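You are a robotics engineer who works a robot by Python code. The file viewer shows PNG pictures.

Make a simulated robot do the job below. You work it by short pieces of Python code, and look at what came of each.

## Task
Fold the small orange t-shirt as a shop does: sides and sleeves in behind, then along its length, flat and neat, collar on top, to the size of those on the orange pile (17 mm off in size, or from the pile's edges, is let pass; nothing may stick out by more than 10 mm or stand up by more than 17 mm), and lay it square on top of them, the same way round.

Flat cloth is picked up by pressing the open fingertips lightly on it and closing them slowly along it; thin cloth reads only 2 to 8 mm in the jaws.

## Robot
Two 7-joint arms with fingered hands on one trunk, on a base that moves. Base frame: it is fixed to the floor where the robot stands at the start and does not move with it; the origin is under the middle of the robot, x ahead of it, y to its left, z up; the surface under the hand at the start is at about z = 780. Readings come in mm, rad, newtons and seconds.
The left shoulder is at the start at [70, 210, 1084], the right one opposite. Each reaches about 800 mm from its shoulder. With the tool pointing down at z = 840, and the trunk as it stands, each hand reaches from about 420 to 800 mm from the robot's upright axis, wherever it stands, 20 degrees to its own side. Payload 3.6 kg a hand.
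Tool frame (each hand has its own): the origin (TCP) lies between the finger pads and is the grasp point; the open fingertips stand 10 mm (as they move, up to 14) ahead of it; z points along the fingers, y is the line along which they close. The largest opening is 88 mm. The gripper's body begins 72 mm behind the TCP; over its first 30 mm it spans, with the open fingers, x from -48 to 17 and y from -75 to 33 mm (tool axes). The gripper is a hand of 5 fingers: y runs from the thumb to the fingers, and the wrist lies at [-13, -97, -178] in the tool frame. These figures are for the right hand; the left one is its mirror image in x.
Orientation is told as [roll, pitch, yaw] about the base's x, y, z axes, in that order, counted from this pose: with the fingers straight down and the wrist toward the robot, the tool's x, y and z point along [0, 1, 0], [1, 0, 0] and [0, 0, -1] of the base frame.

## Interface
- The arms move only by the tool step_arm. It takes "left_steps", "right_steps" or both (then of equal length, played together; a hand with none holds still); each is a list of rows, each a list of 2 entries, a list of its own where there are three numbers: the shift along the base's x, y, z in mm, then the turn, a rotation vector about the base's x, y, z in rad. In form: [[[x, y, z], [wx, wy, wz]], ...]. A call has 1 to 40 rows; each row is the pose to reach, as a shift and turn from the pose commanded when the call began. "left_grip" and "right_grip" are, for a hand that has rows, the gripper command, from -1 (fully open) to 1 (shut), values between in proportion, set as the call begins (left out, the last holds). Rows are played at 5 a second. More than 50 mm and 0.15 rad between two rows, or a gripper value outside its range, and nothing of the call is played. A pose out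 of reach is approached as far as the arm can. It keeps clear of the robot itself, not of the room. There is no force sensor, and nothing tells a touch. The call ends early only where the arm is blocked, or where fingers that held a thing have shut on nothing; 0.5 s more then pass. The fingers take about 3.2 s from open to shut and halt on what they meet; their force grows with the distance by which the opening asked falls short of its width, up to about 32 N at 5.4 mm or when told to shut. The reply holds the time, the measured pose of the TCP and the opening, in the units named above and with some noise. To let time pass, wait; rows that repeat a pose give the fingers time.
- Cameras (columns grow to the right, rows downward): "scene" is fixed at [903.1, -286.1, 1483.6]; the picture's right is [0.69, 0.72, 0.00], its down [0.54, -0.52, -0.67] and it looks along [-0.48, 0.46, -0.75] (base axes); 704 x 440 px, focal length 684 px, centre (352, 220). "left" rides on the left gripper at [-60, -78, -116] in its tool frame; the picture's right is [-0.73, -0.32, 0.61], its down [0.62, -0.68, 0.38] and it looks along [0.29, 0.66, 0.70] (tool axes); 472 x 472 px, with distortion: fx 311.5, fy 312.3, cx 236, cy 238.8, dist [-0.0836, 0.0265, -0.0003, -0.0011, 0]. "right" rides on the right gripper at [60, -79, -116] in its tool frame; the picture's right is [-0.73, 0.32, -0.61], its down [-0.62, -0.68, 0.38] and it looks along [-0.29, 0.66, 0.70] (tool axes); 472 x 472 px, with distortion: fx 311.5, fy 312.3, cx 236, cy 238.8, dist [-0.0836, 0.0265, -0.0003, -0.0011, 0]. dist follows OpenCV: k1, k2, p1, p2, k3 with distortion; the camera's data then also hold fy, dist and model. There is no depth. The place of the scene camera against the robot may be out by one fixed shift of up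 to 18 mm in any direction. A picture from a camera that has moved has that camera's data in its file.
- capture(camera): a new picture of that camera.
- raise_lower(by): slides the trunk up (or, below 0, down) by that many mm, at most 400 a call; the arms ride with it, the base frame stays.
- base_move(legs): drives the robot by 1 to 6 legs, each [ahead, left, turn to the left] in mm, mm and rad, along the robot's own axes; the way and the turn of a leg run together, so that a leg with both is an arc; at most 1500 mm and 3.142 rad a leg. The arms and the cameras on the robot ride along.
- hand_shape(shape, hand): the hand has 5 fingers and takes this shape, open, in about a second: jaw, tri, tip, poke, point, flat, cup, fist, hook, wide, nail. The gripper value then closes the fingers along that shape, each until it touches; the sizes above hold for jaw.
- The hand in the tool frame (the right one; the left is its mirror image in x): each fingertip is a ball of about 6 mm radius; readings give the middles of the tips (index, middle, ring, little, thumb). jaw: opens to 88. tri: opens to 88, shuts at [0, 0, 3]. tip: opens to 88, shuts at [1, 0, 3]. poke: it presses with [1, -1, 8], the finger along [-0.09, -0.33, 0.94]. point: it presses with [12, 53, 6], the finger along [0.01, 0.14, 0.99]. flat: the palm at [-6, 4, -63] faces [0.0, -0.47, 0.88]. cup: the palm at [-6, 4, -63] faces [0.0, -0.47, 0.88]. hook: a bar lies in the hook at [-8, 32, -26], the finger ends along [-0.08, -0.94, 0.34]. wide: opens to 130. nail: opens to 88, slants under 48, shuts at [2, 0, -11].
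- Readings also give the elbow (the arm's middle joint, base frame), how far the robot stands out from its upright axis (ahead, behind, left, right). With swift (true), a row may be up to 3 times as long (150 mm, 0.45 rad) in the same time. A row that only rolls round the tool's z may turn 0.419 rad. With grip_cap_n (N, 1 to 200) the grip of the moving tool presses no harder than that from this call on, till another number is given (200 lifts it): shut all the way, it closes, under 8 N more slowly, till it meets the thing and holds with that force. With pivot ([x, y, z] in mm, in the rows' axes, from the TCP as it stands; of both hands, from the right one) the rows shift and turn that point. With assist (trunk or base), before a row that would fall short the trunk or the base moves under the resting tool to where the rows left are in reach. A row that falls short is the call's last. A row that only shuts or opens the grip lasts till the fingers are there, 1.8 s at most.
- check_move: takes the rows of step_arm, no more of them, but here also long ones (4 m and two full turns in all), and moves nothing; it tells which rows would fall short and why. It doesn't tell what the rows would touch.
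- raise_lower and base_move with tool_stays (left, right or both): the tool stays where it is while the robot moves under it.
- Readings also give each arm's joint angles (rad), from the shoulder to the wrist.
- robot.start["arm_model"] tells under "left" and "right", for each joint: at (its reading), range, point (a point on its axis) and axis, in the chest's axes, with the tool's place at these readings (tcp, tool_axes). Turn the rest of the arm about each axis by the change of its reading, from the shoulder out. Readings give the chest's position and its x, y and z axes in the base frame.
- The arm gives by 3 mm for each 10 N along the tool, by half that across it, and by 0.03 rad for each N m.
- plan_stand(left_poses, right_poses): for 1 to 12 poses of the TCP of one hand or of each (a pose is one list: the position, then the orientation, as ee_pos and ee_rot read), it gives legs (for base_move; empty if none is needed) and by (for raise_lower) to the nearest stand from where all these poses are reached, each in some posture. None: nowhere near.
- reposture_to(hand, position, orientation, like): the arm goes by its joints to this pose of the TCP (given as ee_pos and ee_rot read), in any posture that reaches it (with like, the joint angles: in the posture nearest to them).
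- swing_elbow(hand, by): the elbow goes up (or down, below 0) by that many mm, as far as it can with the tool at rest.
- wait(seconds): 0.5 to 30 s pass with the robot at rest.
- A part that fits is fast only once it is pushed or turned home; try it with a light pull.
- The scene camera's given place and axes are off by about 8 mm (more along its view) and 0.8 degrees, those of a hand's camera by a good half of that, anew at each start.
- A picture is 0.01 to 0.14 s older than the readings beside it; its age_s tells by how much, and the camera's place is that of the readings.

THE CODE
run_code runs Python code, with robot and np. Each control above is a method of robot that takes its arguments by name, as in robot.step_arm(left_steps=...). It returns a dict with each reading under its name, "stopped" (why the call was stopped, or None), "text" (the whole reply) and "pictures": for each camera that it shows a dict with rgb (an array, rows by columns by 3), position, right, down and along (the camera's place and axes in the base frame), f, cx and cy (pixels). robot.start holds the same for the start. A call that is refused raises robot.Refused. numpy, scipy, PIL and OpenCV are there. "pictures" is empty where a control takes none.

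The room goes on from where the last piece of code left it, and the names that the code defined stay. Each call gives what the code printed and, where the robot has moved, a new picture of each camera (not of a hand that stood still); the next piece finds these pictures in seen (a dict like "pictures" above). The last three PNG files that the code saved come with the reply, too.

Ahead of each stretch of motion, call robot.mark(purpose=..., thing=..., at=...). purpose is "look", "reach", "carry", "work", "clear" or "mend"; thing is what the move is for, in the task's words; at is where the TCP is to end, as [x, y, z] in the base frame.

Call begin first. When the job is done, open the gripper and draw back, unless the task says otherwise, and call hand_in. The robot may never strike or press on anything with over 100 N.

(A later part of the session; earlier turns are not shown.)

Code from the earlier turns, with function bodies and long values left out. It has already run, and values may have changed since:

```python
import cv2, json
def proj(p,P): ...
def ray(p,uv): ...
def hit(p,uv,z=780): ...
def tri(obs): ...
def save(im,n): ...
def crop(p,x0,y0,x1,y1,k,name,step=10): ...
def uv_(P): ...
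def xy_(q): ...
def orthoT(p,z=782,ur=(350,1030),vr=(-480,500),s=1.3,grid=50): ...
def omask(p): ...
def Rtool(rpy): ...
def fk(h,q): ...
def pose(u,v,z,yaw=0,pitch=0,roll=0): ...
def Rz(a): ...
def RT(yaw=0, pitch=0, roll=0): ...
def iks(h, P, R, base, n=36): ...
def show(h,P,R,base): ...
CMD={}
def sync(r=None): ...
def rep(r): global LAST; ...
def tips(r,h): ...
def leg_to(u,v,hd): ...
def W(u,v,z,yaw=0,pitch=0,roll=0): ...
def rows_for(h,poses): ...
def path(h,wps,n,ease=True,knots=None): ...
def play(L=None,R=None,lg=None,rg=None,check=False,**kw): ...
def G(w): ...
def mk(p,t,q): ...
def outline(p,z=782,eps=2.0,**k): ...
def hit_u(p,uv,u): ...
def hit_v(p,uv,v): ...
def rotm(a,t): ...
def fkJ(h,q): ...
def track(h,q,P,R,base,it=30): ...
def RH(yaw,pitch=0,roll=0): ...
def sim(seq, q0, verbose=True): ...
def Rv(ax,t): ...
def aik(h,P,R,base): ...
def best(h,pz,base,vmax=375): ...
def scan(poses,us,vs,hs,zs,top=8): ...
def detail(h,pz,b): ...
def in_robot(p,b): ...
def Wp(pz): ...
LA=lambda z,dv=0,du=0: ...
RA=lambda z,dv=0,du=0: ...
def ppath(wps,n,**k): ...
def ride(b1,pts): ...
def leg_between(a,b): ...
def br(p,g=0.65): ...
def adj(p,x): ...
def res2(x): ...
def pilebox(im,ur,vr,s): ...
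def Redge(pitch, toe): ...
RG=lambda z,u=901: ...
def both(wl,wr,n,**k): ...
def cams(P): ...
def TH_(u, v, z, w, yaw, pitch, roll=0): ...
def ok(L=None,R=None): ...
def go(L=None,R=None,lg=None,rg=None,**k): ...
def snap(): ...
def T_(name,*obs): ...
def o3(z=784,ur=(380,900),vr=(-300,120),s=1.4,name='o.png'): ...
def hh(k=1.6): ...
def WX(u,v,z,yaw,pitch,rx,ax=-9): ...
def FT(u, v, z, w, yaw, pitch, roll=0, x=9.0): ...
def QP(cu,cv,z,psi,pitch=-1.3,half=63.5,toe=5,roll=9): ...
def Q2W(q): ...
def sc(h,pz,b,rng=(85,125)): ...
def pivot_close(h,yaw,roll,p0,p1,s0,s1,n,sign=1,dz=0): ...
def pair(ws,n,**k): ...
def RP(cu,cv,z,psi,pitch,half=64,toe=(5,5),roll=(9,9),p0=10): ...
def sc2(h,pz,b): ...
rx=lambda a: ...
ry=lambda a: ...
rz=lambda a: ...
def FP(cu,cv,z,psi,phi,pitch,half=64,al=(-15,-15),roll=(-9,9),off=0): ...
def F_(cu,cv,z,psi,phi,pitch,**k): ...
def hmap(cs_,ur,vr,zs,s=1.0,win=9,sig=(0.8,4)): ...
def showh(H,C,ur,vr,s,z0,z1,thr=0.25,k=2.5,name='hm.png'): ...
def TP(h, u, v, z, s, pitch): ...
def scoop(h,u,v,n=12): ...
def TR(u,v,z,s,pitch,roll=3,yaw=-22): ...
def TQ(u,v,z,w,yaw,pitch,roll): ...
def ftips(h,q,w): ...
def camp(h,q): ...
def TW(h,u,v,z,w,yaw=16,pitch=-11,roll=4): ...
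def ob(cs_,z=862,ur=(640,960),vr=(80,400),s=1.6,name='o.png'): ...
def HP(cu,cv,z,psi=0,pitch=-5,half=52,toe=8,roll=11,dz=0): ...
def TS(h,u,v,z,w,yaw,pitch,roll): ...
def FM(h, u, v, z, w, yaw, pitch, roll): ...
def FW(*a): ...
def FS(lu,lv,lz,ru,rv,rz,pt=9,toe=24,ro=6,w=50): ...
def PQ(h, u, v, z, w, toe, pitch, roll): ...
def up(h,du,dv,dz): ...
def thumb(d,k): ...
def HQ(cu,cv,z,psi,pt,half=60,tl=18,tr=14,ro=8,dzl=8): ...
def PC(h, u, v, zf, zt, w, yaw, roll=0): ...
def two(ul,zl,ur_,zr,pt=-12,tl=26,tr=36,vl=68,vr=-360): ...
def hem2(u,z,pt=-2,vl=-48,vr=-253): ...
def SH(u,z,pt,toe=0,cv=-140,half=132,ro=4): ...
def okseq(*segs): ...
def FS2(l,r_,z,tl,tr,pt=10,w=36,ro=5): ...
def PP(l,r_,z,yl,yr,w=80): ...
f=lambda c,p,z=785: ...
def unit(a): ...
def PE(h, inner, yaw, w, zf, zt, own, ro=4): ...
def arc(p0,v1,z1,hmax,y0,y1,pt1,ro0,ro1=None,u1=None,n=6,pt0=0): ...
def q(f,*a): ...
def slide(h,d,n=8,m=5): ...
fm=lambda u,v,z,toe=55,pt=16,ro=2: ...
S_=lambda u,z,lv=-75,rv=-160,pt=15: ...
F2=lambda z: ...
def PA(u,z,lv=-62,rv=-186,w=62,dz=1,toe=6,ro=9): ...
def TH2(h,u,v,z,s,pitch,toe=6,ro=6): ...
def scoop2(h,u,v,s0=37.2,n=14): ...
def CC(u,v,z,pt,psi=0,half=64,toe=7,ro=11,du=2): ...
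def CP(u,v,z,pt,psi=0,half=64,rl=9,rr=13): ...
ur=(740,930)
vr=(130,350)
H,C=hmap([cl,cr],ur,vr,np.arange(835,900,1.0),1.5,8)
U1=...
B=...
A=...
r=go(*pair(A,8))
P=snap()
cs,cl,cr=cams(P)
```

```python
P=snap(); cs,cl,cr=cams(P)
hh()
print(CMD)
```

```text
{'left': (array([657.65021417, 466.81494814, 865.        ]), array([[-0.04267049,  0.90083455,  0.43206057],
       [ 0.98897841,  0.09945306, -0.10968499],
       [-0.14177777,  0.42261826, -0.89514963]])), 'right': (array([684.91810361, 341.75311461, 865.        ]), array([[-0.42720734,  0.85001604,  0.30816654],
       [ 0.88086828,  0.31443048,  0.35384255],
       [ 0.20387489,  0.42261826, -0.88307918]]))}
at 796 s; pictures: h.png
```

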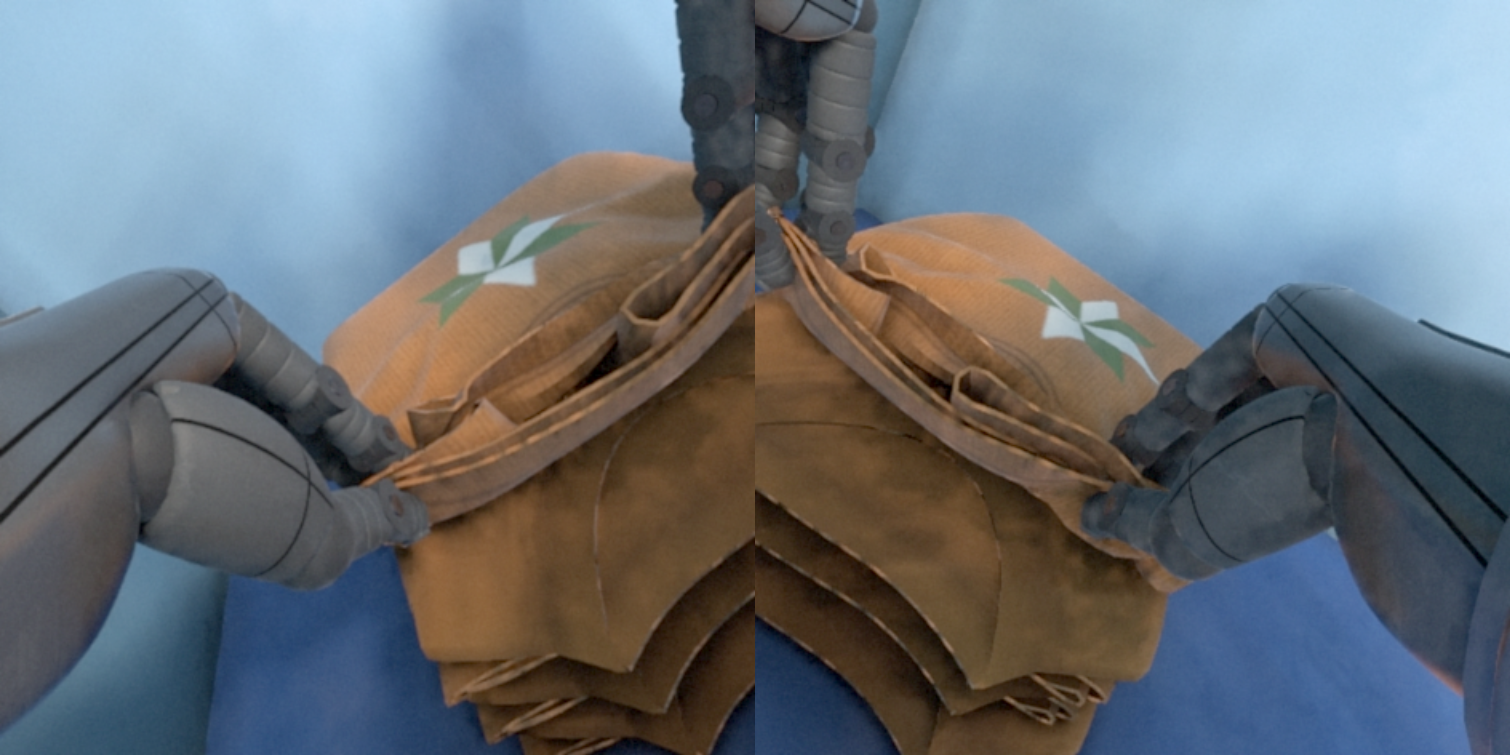

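```python
for h in ('left','right'):
    print(h, np.round(tips(r,h),1), r[h+'_opening'] if h+'_opening' in r else None)
print([k for k in r.keys()])
ob([cs,cl,cr],z=868)
```

```text
left [[746.1 309.7 865. ]
 [751.7 324.2 861.8]
 [746.5 339.  862.2]
 [744.  352.5 869.5]
 [734.8 316.7 858.9]] 0.0
right [[745.9 194.8 865.2]
 [747.4 179.5 859.6]
 [747.  165.7 859.7]
 [774.8 154.5 880.3]
 [731.9 188.3 858.7]] 0.0
['stopped', 'text', 'time', 'left_ee_pos', 'left_ee_rot', 'left_opening', 'left_shape', 'left_fingertips', 'left_joint angles', 'left_elbow', 'right_ee_pos', 'right_ee_rot', 'right_opening', 'right_shape', 'right_fingertips', 'right_joint angles', 'right_elbow', "left joints allow a turn about the tool's z of", "right joints allow a turn about the tool's z of", 'trunk travel left (down, up)', 'robot x, y, heading', 'stands out', 'chest position', 'chest axes', 'pictures']
at 796 s; pictures: o.png
```

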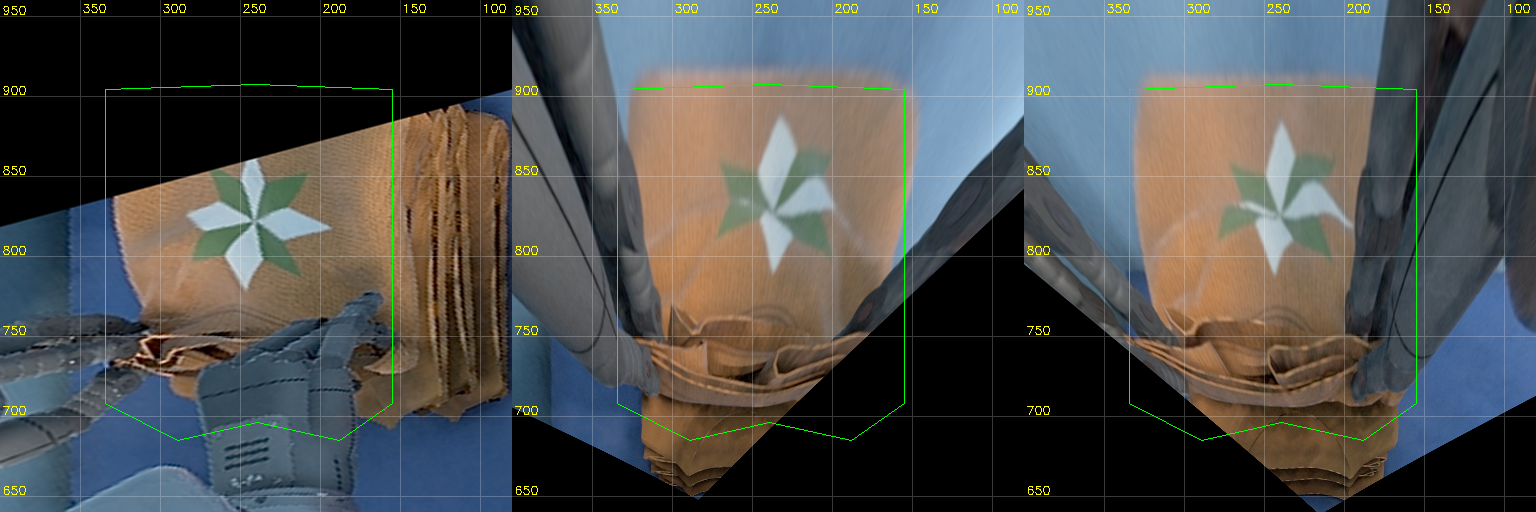

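```python
A=CP(741,252,866,-24); B=CP(731,252,871,-13); Cc=CP(690,252,873,0); D=CP(650,252,880,5)
print(okseq(([A,B],9),([Cc,D],10)))
mk('clear','small orange t-shirt',(731,252,871))
L0,R0=pair([A],3); sv=dict(CMD); CMD['left'],CMD['right']=L0[-1],R0[-1]; L1,R1=pair([B],6); CMD.update(sv)
r=go(L0+L1,R0+R1,G(44),G(44))
for h in ('left','right'): print(h, np.round(tips(r,h),1))
P=snap(); cs,cl,cr=cams(P); hh(); ob([cs,cl,cr],z=866)
```

```text
True
t 801.7 stopped None
left uvz [731.7 316.8 870.3] rpy [ -9.1 -13.1  -5.9] open 45.2 elbow [ 324.  386. 1111.] q [1.377, 0.979, -1.721, 1.597, 1.649, -0.384, -0.051]
right uvz [731.  188.2 870.7] rpy [ 12.7 -13.    8.1] open 44.2 elbow [ 713. -116. 1160.] q [1.639, -0.031, -2.082, 1.642, 0.707, -1.388, 2.368]
base [ 300.6 -133.1] 27.58 chest z 1152.8 out [650.0, 270.0, 520.0, 270.0]
  err left [ 0.7  0.8 -0.7] tips [[-5.5, 28.1, 3.2], [8.5, 28.3, 3.6], [22.8, 28.5, 0.2], [35.2, 30.2, -9.8], [0.0, -28.5, 2.5]]
  err right [-0.   0.2 -0.3] tips [[5.1, 28.0, 3.2], [-8.7, 27.9, 2.9], [-22.6, 27.3, 0.1], [-36.3, 30.1, -11.2], [-0.4, -29.7, 1.8]]
left [[758.8 308.  874.4]
 [761.  321.6 872. ]
 [762.5 336.2 873.1]
 [763.7 350.  881.2]
 [704.6 319.2 861.4]]
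right [[757.6 197.7 875.1]
 [760.  184.4 872.4]
 [761.5 170.3 871.9]
 [764.7 154.7 880.3]
 [702.7 184.2 862.2]]
at 802 s; pictures: scene, right, left, h.png, o.png
```

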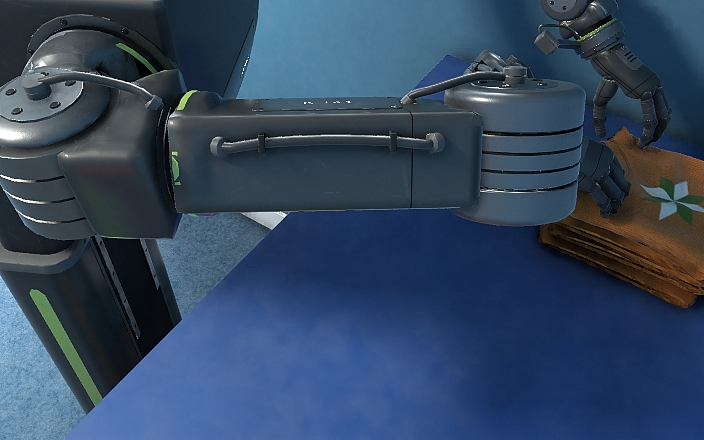

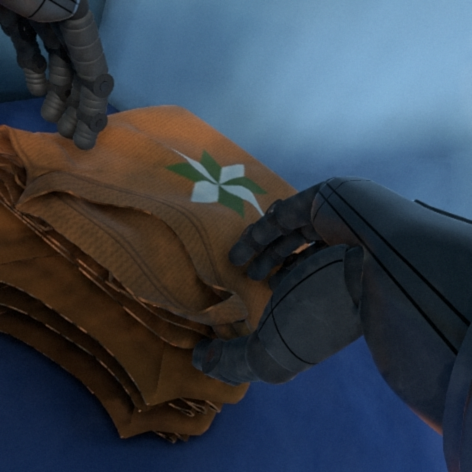

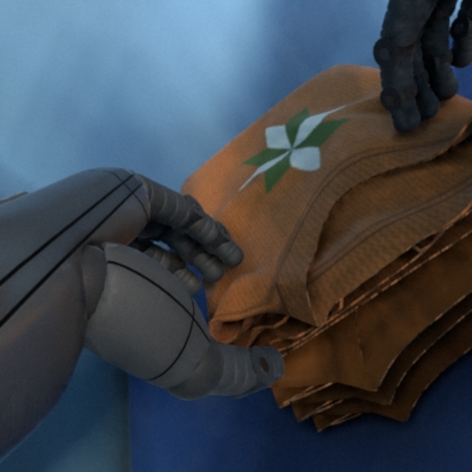

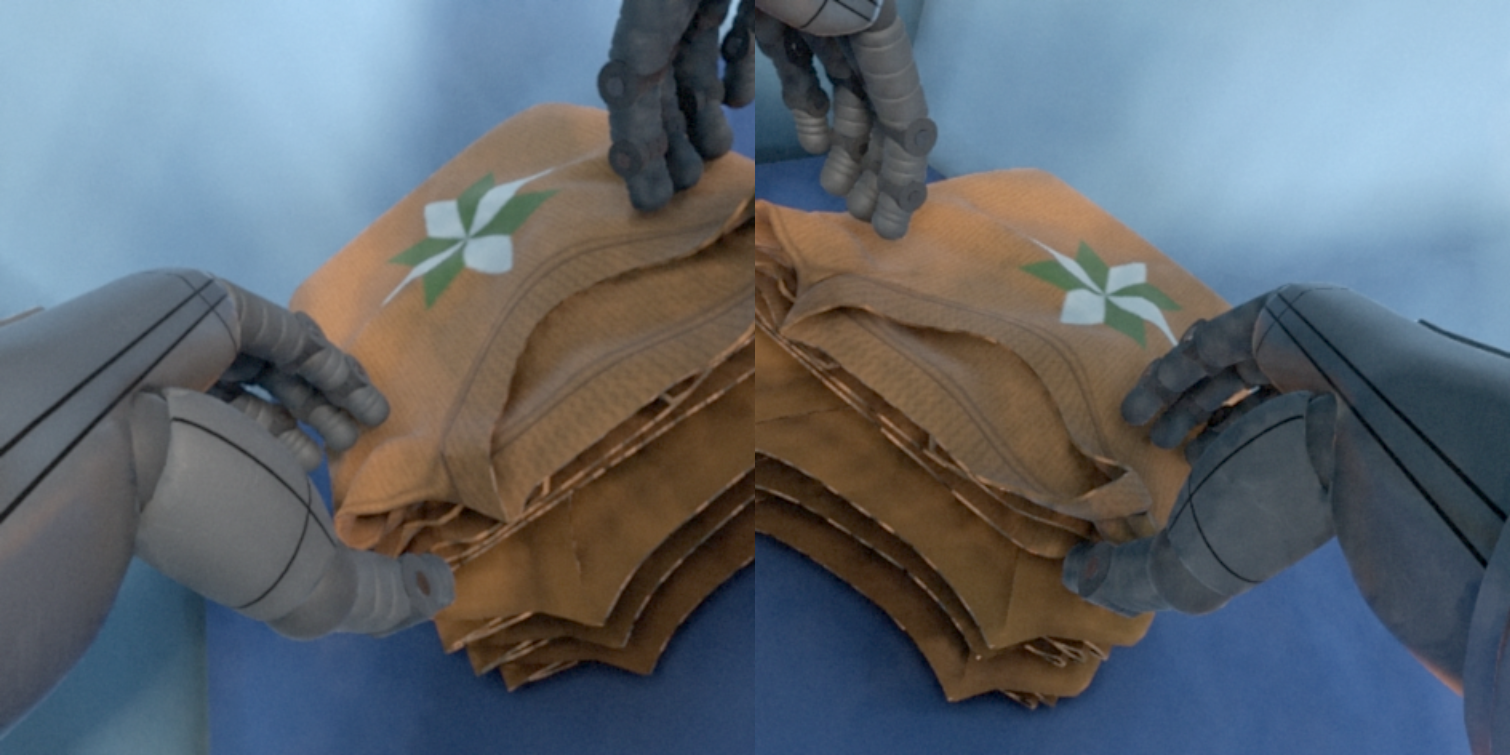

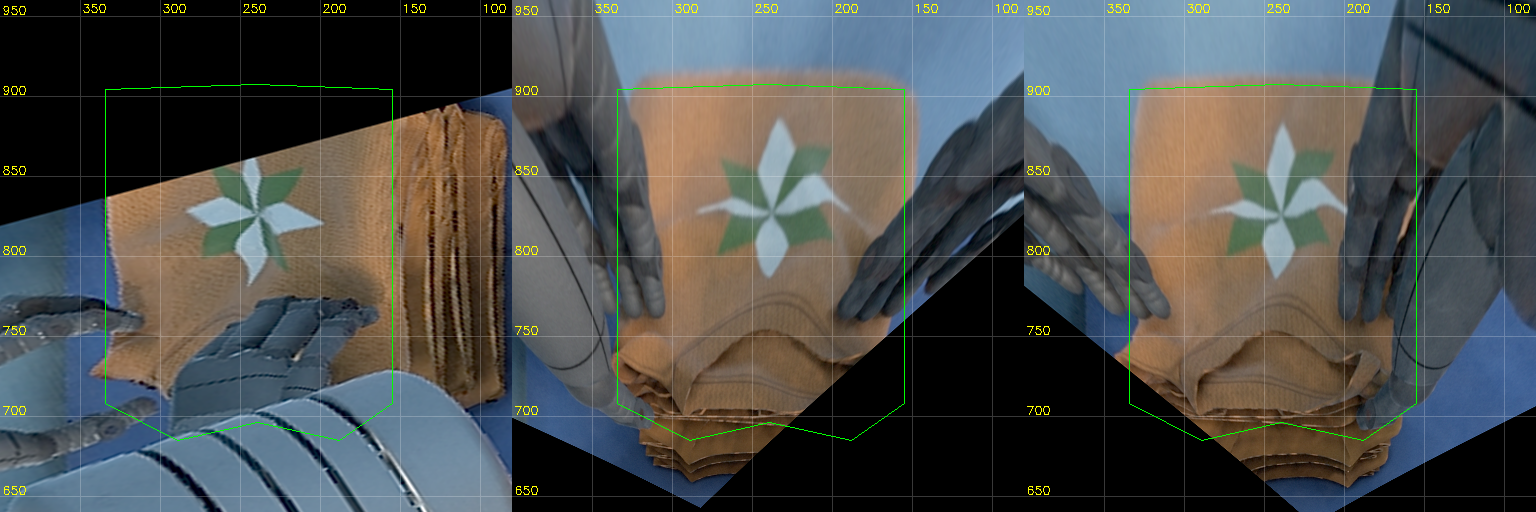

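```python
P=snap(); cs,cl,cr=cams(P)
ur=(660,940); vr=(130,360)
H,C=hmap([cl,cr],ur,vr,np.arange(826,900,1.5),1.5,8); showh(H,C,ur,vr,1.5,835,890)
crop(br(cl),170,220,400,400,5,'a.png'); crop(br(cr),120,230,300,410,5,'b.png')
print({h:uv_(CMD[h][0]).round(1) for h in CMD})
```

```text
{'left': array([731., 316., 871.]), 'right': array([731., 188., 871.])}
at 802 s; pictures: hm.png, a.png, b.png
```

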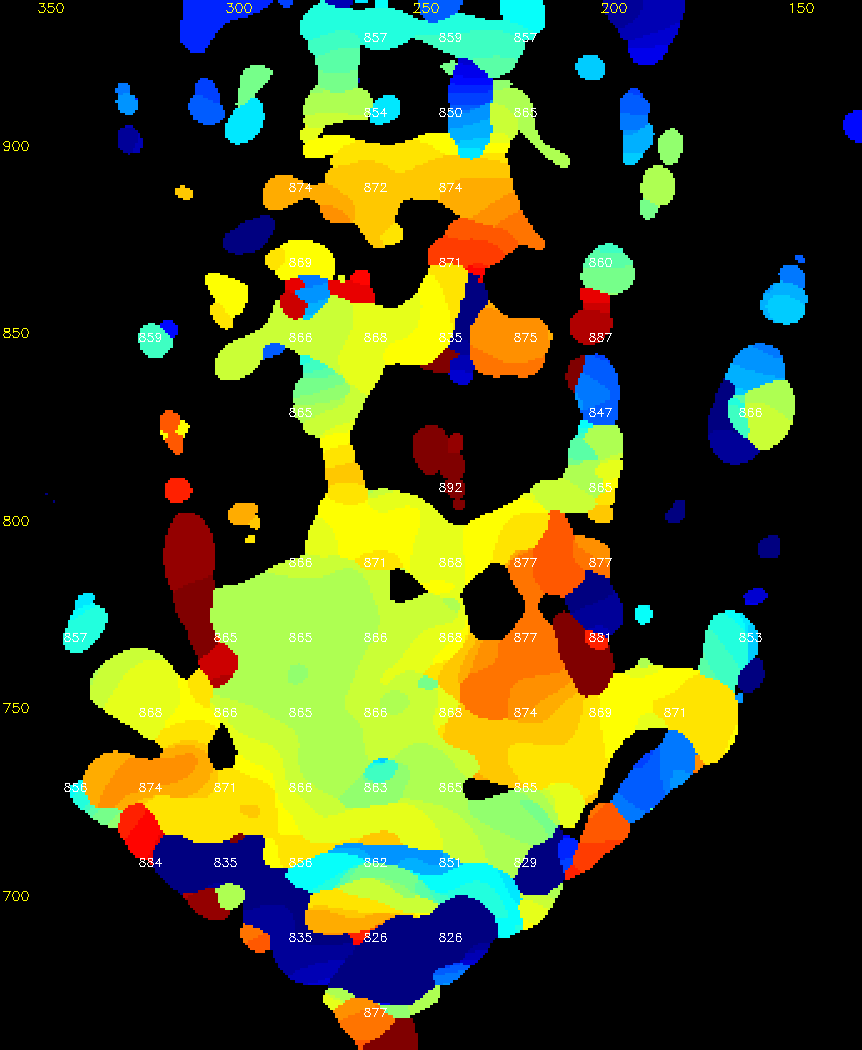

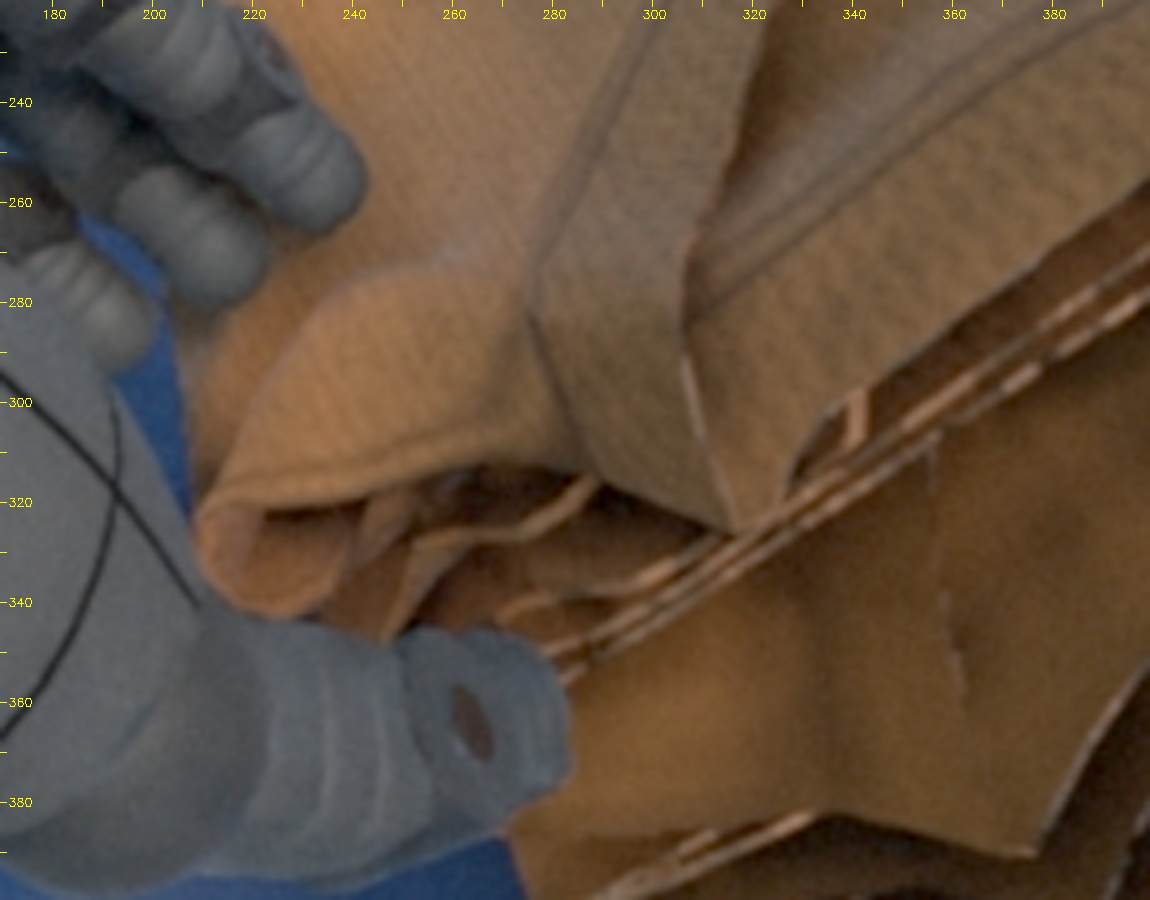

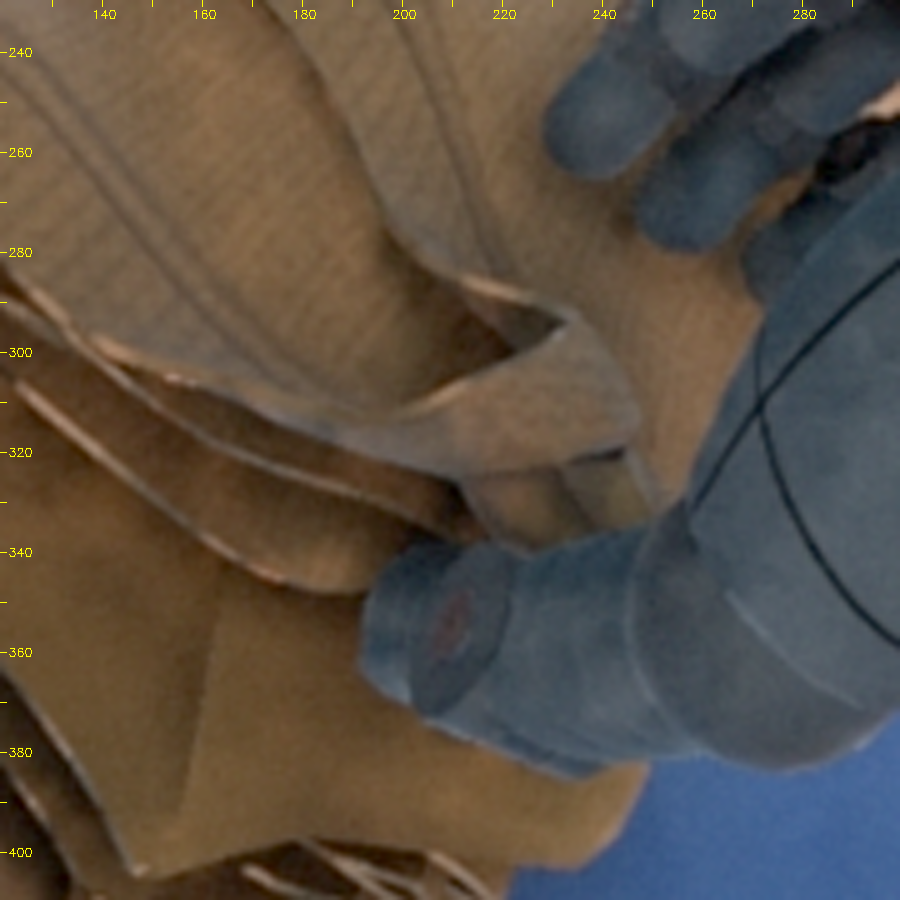

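```python
def FS2(lu,lv,lz,ru,rv,rz,pt,w=44): return [FW('left',lu,lv,lz,w,6,pt,9),FW('right',ru,rv,rz,w,8,pt,11)]
ws=[FS2(735,320,872,735,185,872,-11),FS2(705,317,869,705,186,869,-6),FS2(680,315,869,680,187,868,-2)]
ws2=[FS2(668,316,885,668,186,885,0),FS2(690,322,935,690,180,935,0)]
print(okseq((ws,12),(ws2,6)))
mk('work','small orange t-shirt',(655,250,872))
L,R=pair(ws,13); r=go(L,R)
for h in ('left','right'): print(h, np.round(tips(r,h),1))
P=snap(); cs,cl,cr=cams(P); hh(); ob([cs,cl,cr],z=864)
```

```text
True
t 804.9 stopped None
left uvz [651.1 309.8 871.9] rpy [-8.9 -2.3 -5.9] open 45.2 elbow [ 273.  393. 1131.] q [1.459, 1.15, -1.787, 1.836, 1.511, -0.578, 0.133]
right uvz [651.3 191.4 872. ] rpy [11.  -2.   7.9] open 44.2 elbow [ 695.  -92. 1171.] q [1.667, -0.122, -2.016, 1.684, 0.941, -1.403, 2.395]
base [ 300.6 -133.1] 27.58 chest z 1154.0 out [580.0, 270.0, 550.0, 270.0]
  err left [ 0.1  0.7 -0.6] tips [[-5.5, 28.1, 3.2], [8.5, 28.3, 3.6], [22.8, 28.5, 0.2], [35.2, 30.2, -9.8], [0.0, -28.5, 2.5]]
  err right [ 0.4 -0.3  0.2] tips [[5.1, 28.0, 3.2], [-9.2, 28.4, 4.0], [-22.6, 27.3, 0.1], [-36.3, 30.1, -11.2], [-0.4, -29.7, 1.8]]
left [[678.6 301.  870.7]
 [680.3 314.7 868.2]
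 [681.9 329.2 869.3]
 [684.7 342.8 877.4]
 [622.9 312.3 868.3]]
right [[678.4 200.8 870.8]
 [680.8 187.2 867.3]
 [681.5 173.2 868.5]
 [686.2 158.1 877.1]
 [622.  187.3 869.1]]
at 805 s; pictures: scene, right, left, h.png, o.png
```

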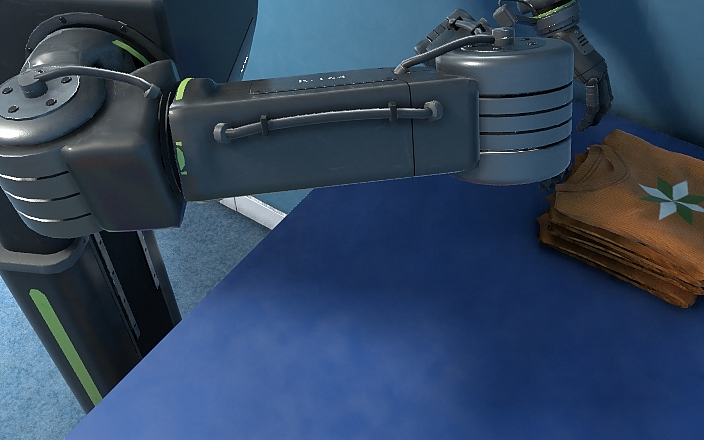

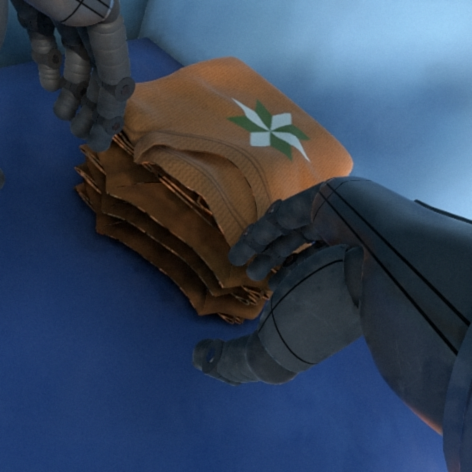

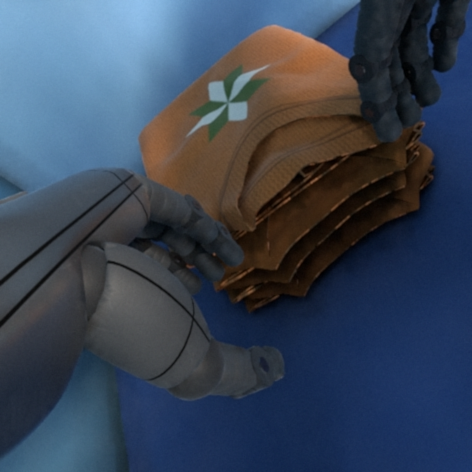

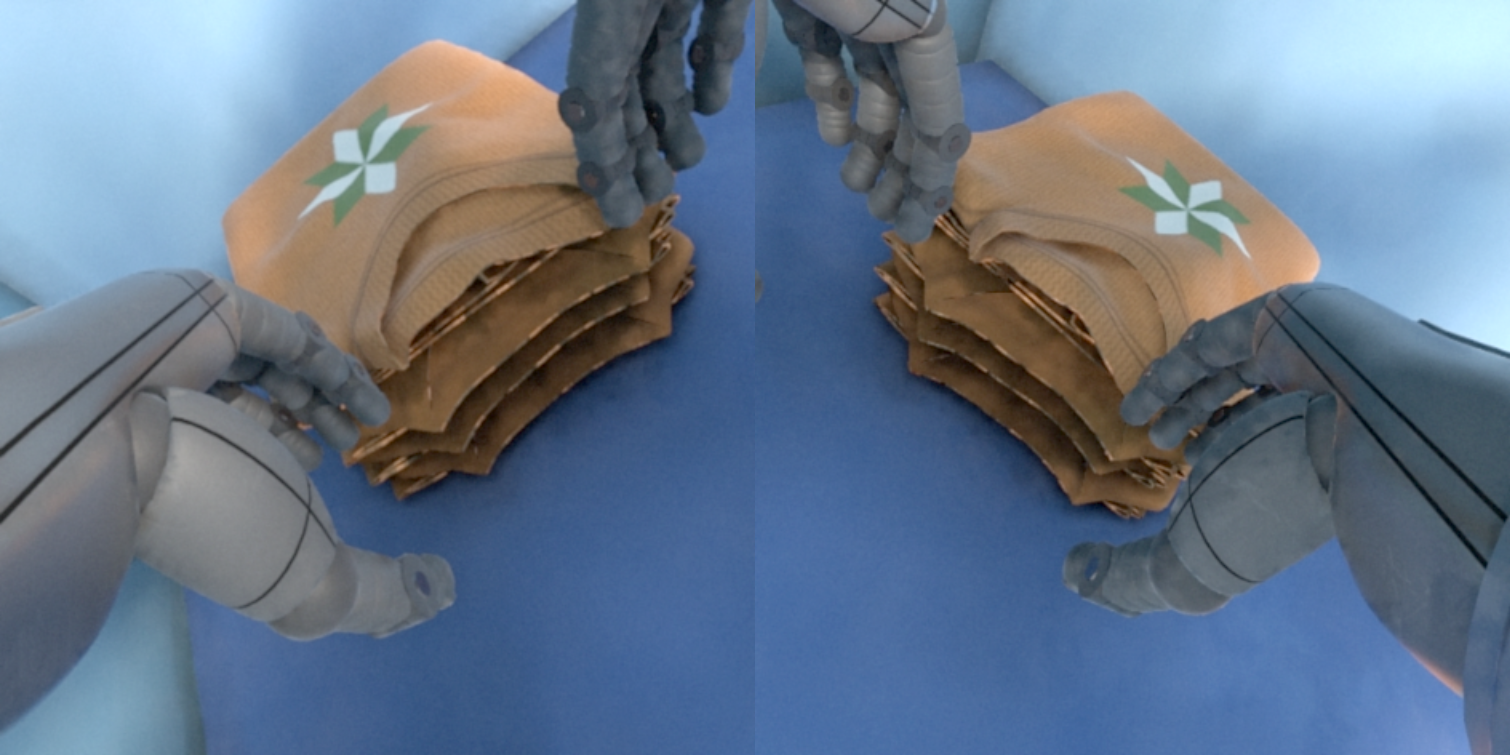

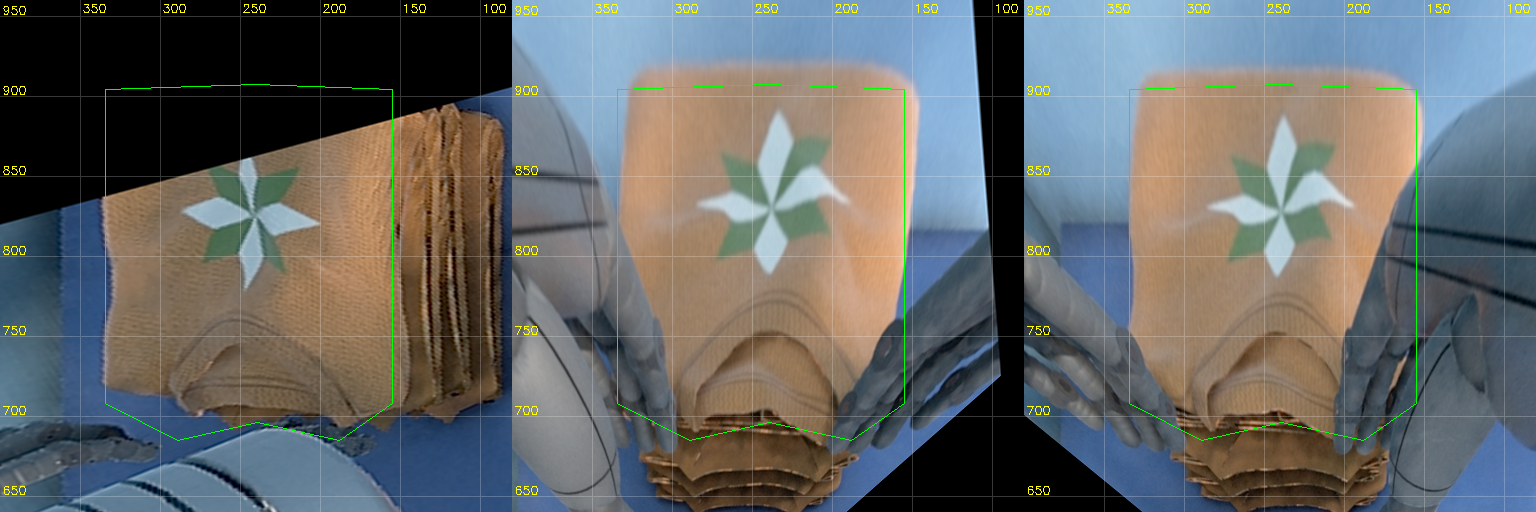

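```python
P0=P; cl0,cr0,cs0=cl,cr,cs
ws2=[FS2(674,316,890,674,186,890,-2),FS2(710,320,935,710,178,935,0),FS2(770,318,965,770,170,965,3)]
print(okseq((ws2,9)))
```

```text
True
at 805 s; pictures: scene
```

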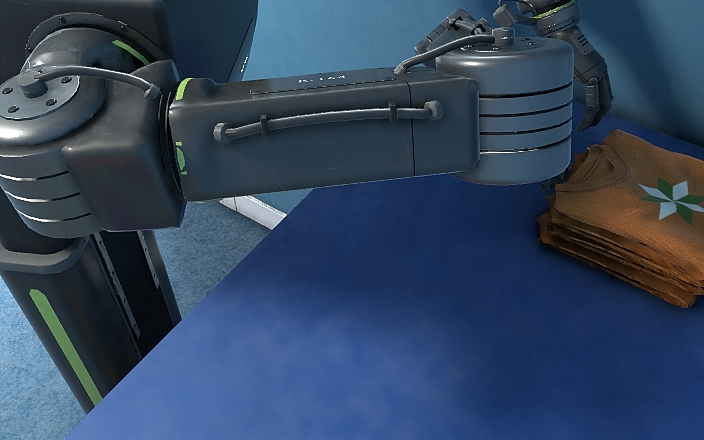

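```python
ur=(660,940); vr=(130,360)
H,C=hmap([cl,cr],ur,vr,np.arange(840,895,1.5),1.5,8); showh(H,C,ur,vr,1.5,845,885)
crop(br(cs),524,110,704,320,5,'a.png')
save(np.hstack([cv2.resize(br(cl)['rgb'][10:330,130:450],None,fx=2.6,fy=2.6,interpolation=cv2.INTER_CUBIC),cv2.resize(br(cr)['rgb'][30:350,50:370],None,fx=2.6,fy=2.6,interpolation=cv2.INTER_CUBIC)]),'b.png')
```

```text
at 805 s; pictures: hm.png, a.png, b.png
```

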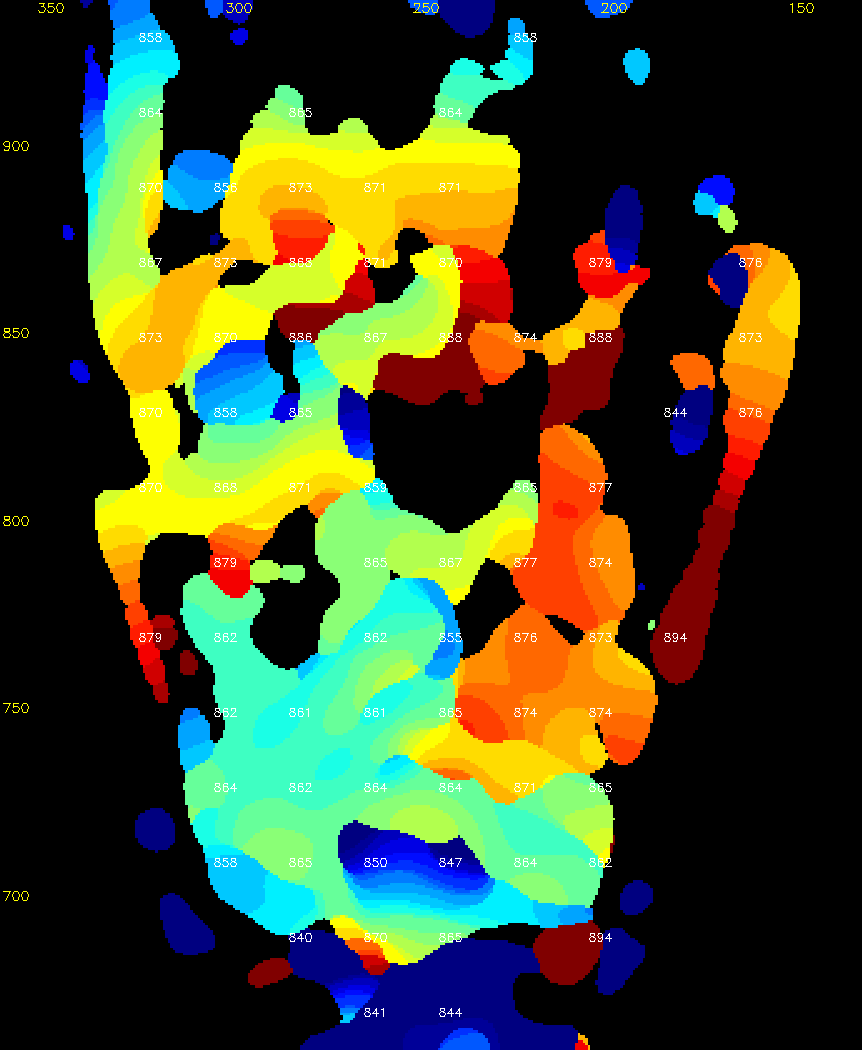

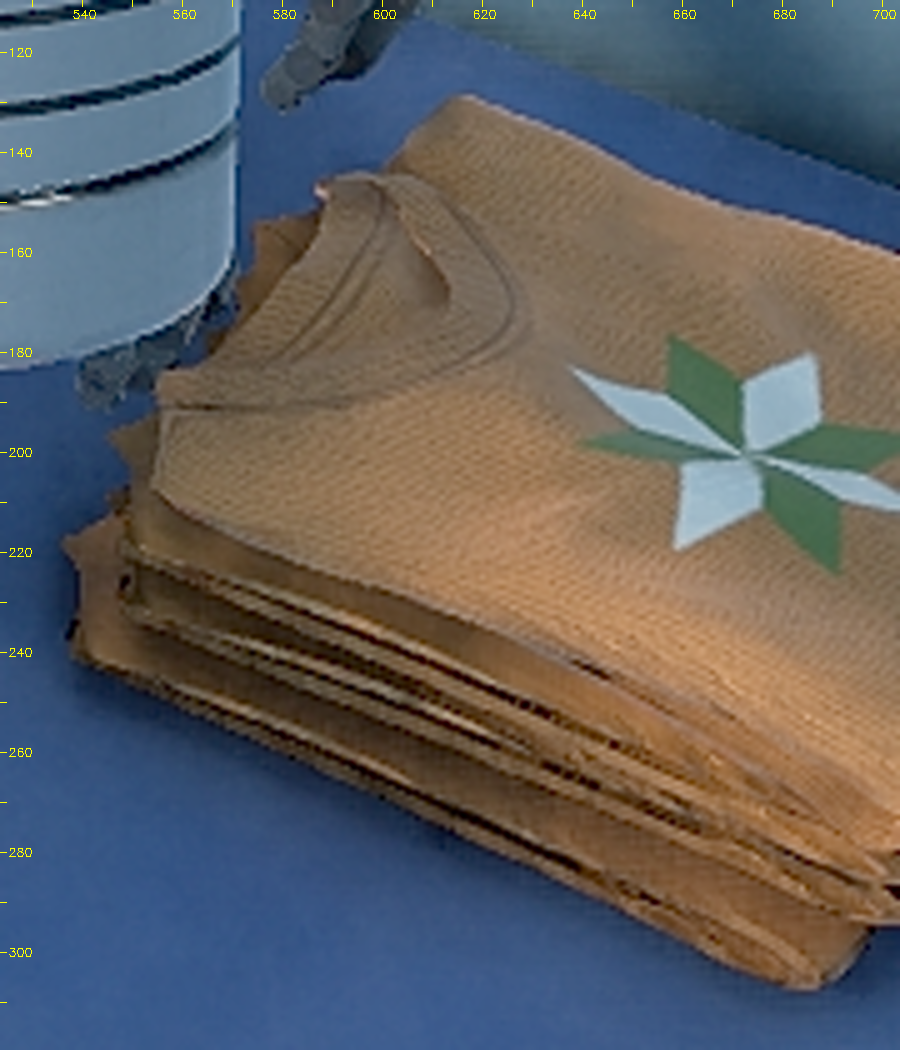

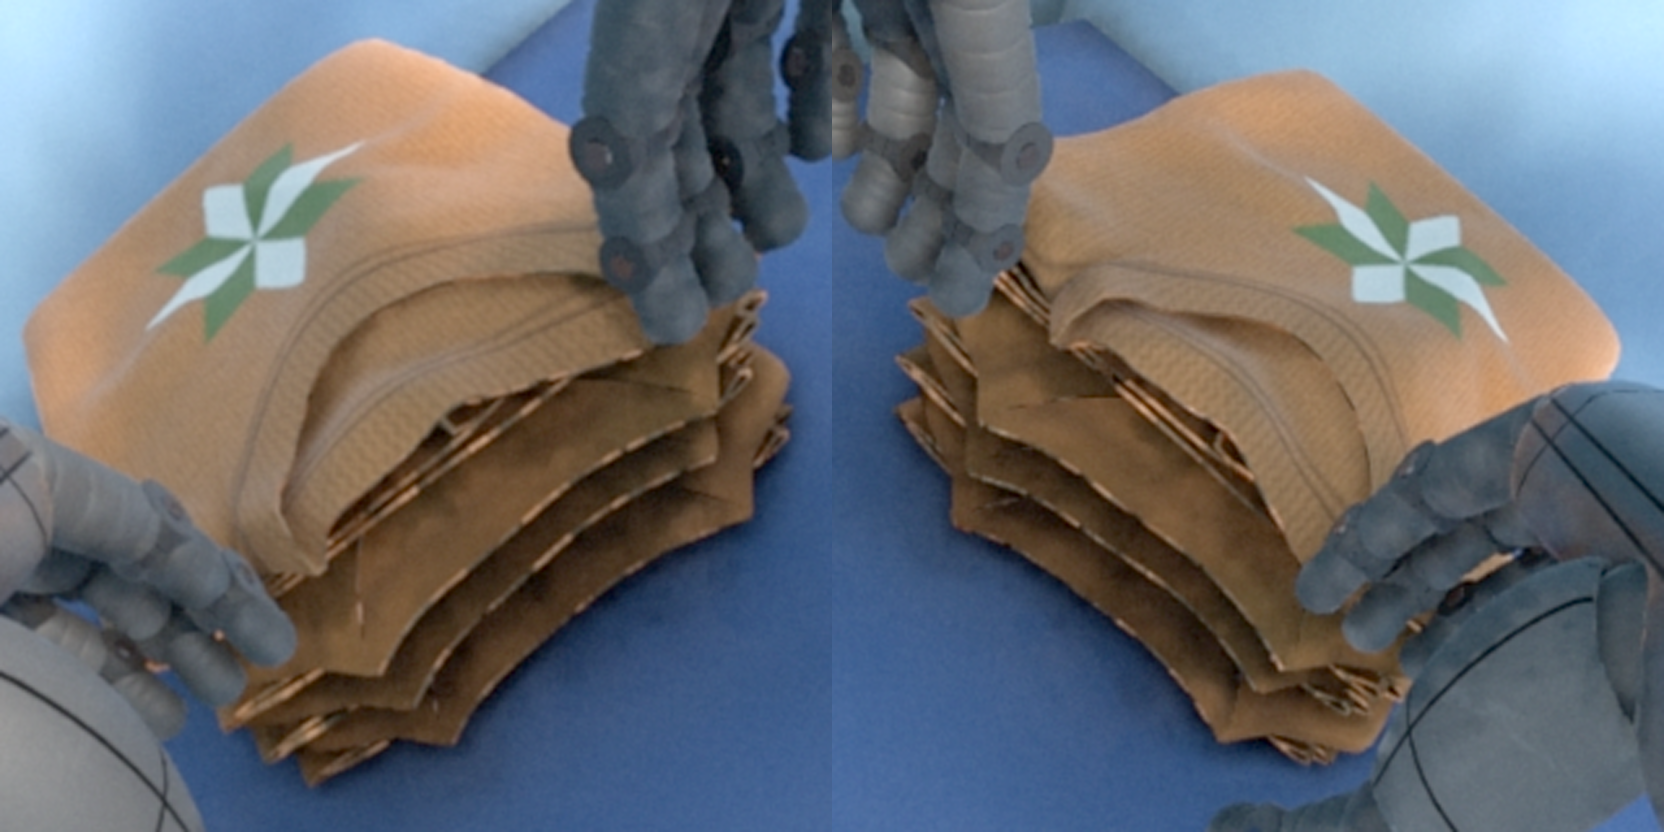

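```python
ws2=[FS2(676,316,890,676,186,890,-2),FS2(715,318,925,715,182,925,0),FS2(785,318,945,785,176,945,3)]
print(okseq((ws2,9)))
mk('reach','small orange t-shirt',(757,247,945))
L,R=pair(ws2,9); r=go(L,R,G(56),G(56))
for h in ('left','right'): print(h, np.round(tips(r,h),1))
P=snap(); cs,cl,cr=cams(P); hh(); ob([cs,cl,cr],z=864)
H,C=hmap([cl,cr],ur,vr,np.arange(840,895,1.5),1.5,8); showh(H,C,ur,vr,1.5,845,885)
```

```text
True
t 807.3 stopped None
left uvz [756.9 312.2 950.9] rpy [-9.   2.9 -6.1] open 57.1 elbow [ 379.  372. 1154.] q [1.592, 0.803, -1.669, 1.428, 1.728, -0.888, 0.042]
right uvz [756.6 181.  951.2] rpy [11.   2.7  8. ] open 55.3 elbow [ 724. -151. 1228.] q [1.857, 0.091, -1.984, 1.587, 1.197, -1.201, 2.039]
base [ 300.5 -133.1] 27.58 chest z 1152.1 out [680.0, 270.0, 480.0, 280.0]
  err left [ 0.4  0.2 -0. ] tips [[-4.6, 34.1, 3.2], [8.7, 34.5, 2.7], [23.0, 34.0, 1.0], [34.6, 35.6, -9.8], [-0.6, -34.7, 3.2]]
  err right [ 0.3  0.2 -0. ] tips [[4.9, 33.5, 3.5], [-9.2, 34.1, 2.9], [-23.4, 34.3, -0.1], [-34.6, 32.8, -9.7], [0.2, -34.8, 1.7]]
left [[790.1 303.6 946.7]
 [791.8 316.7 945.1]
 [792.8 331.1 944.6]
 [796.3 343.9 953.3]
 [722.2 314.8 949.6]]
right [[788.9 191.  947.1]
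 [791.3 177.3 945. ]
 [793.5 162.9 945.2]
 [794.2 150.1 952.6]
 [722.  176.6 951.2]]
at 807 s; pictures: scene, right, left, h.png, o.png, hm.png
```

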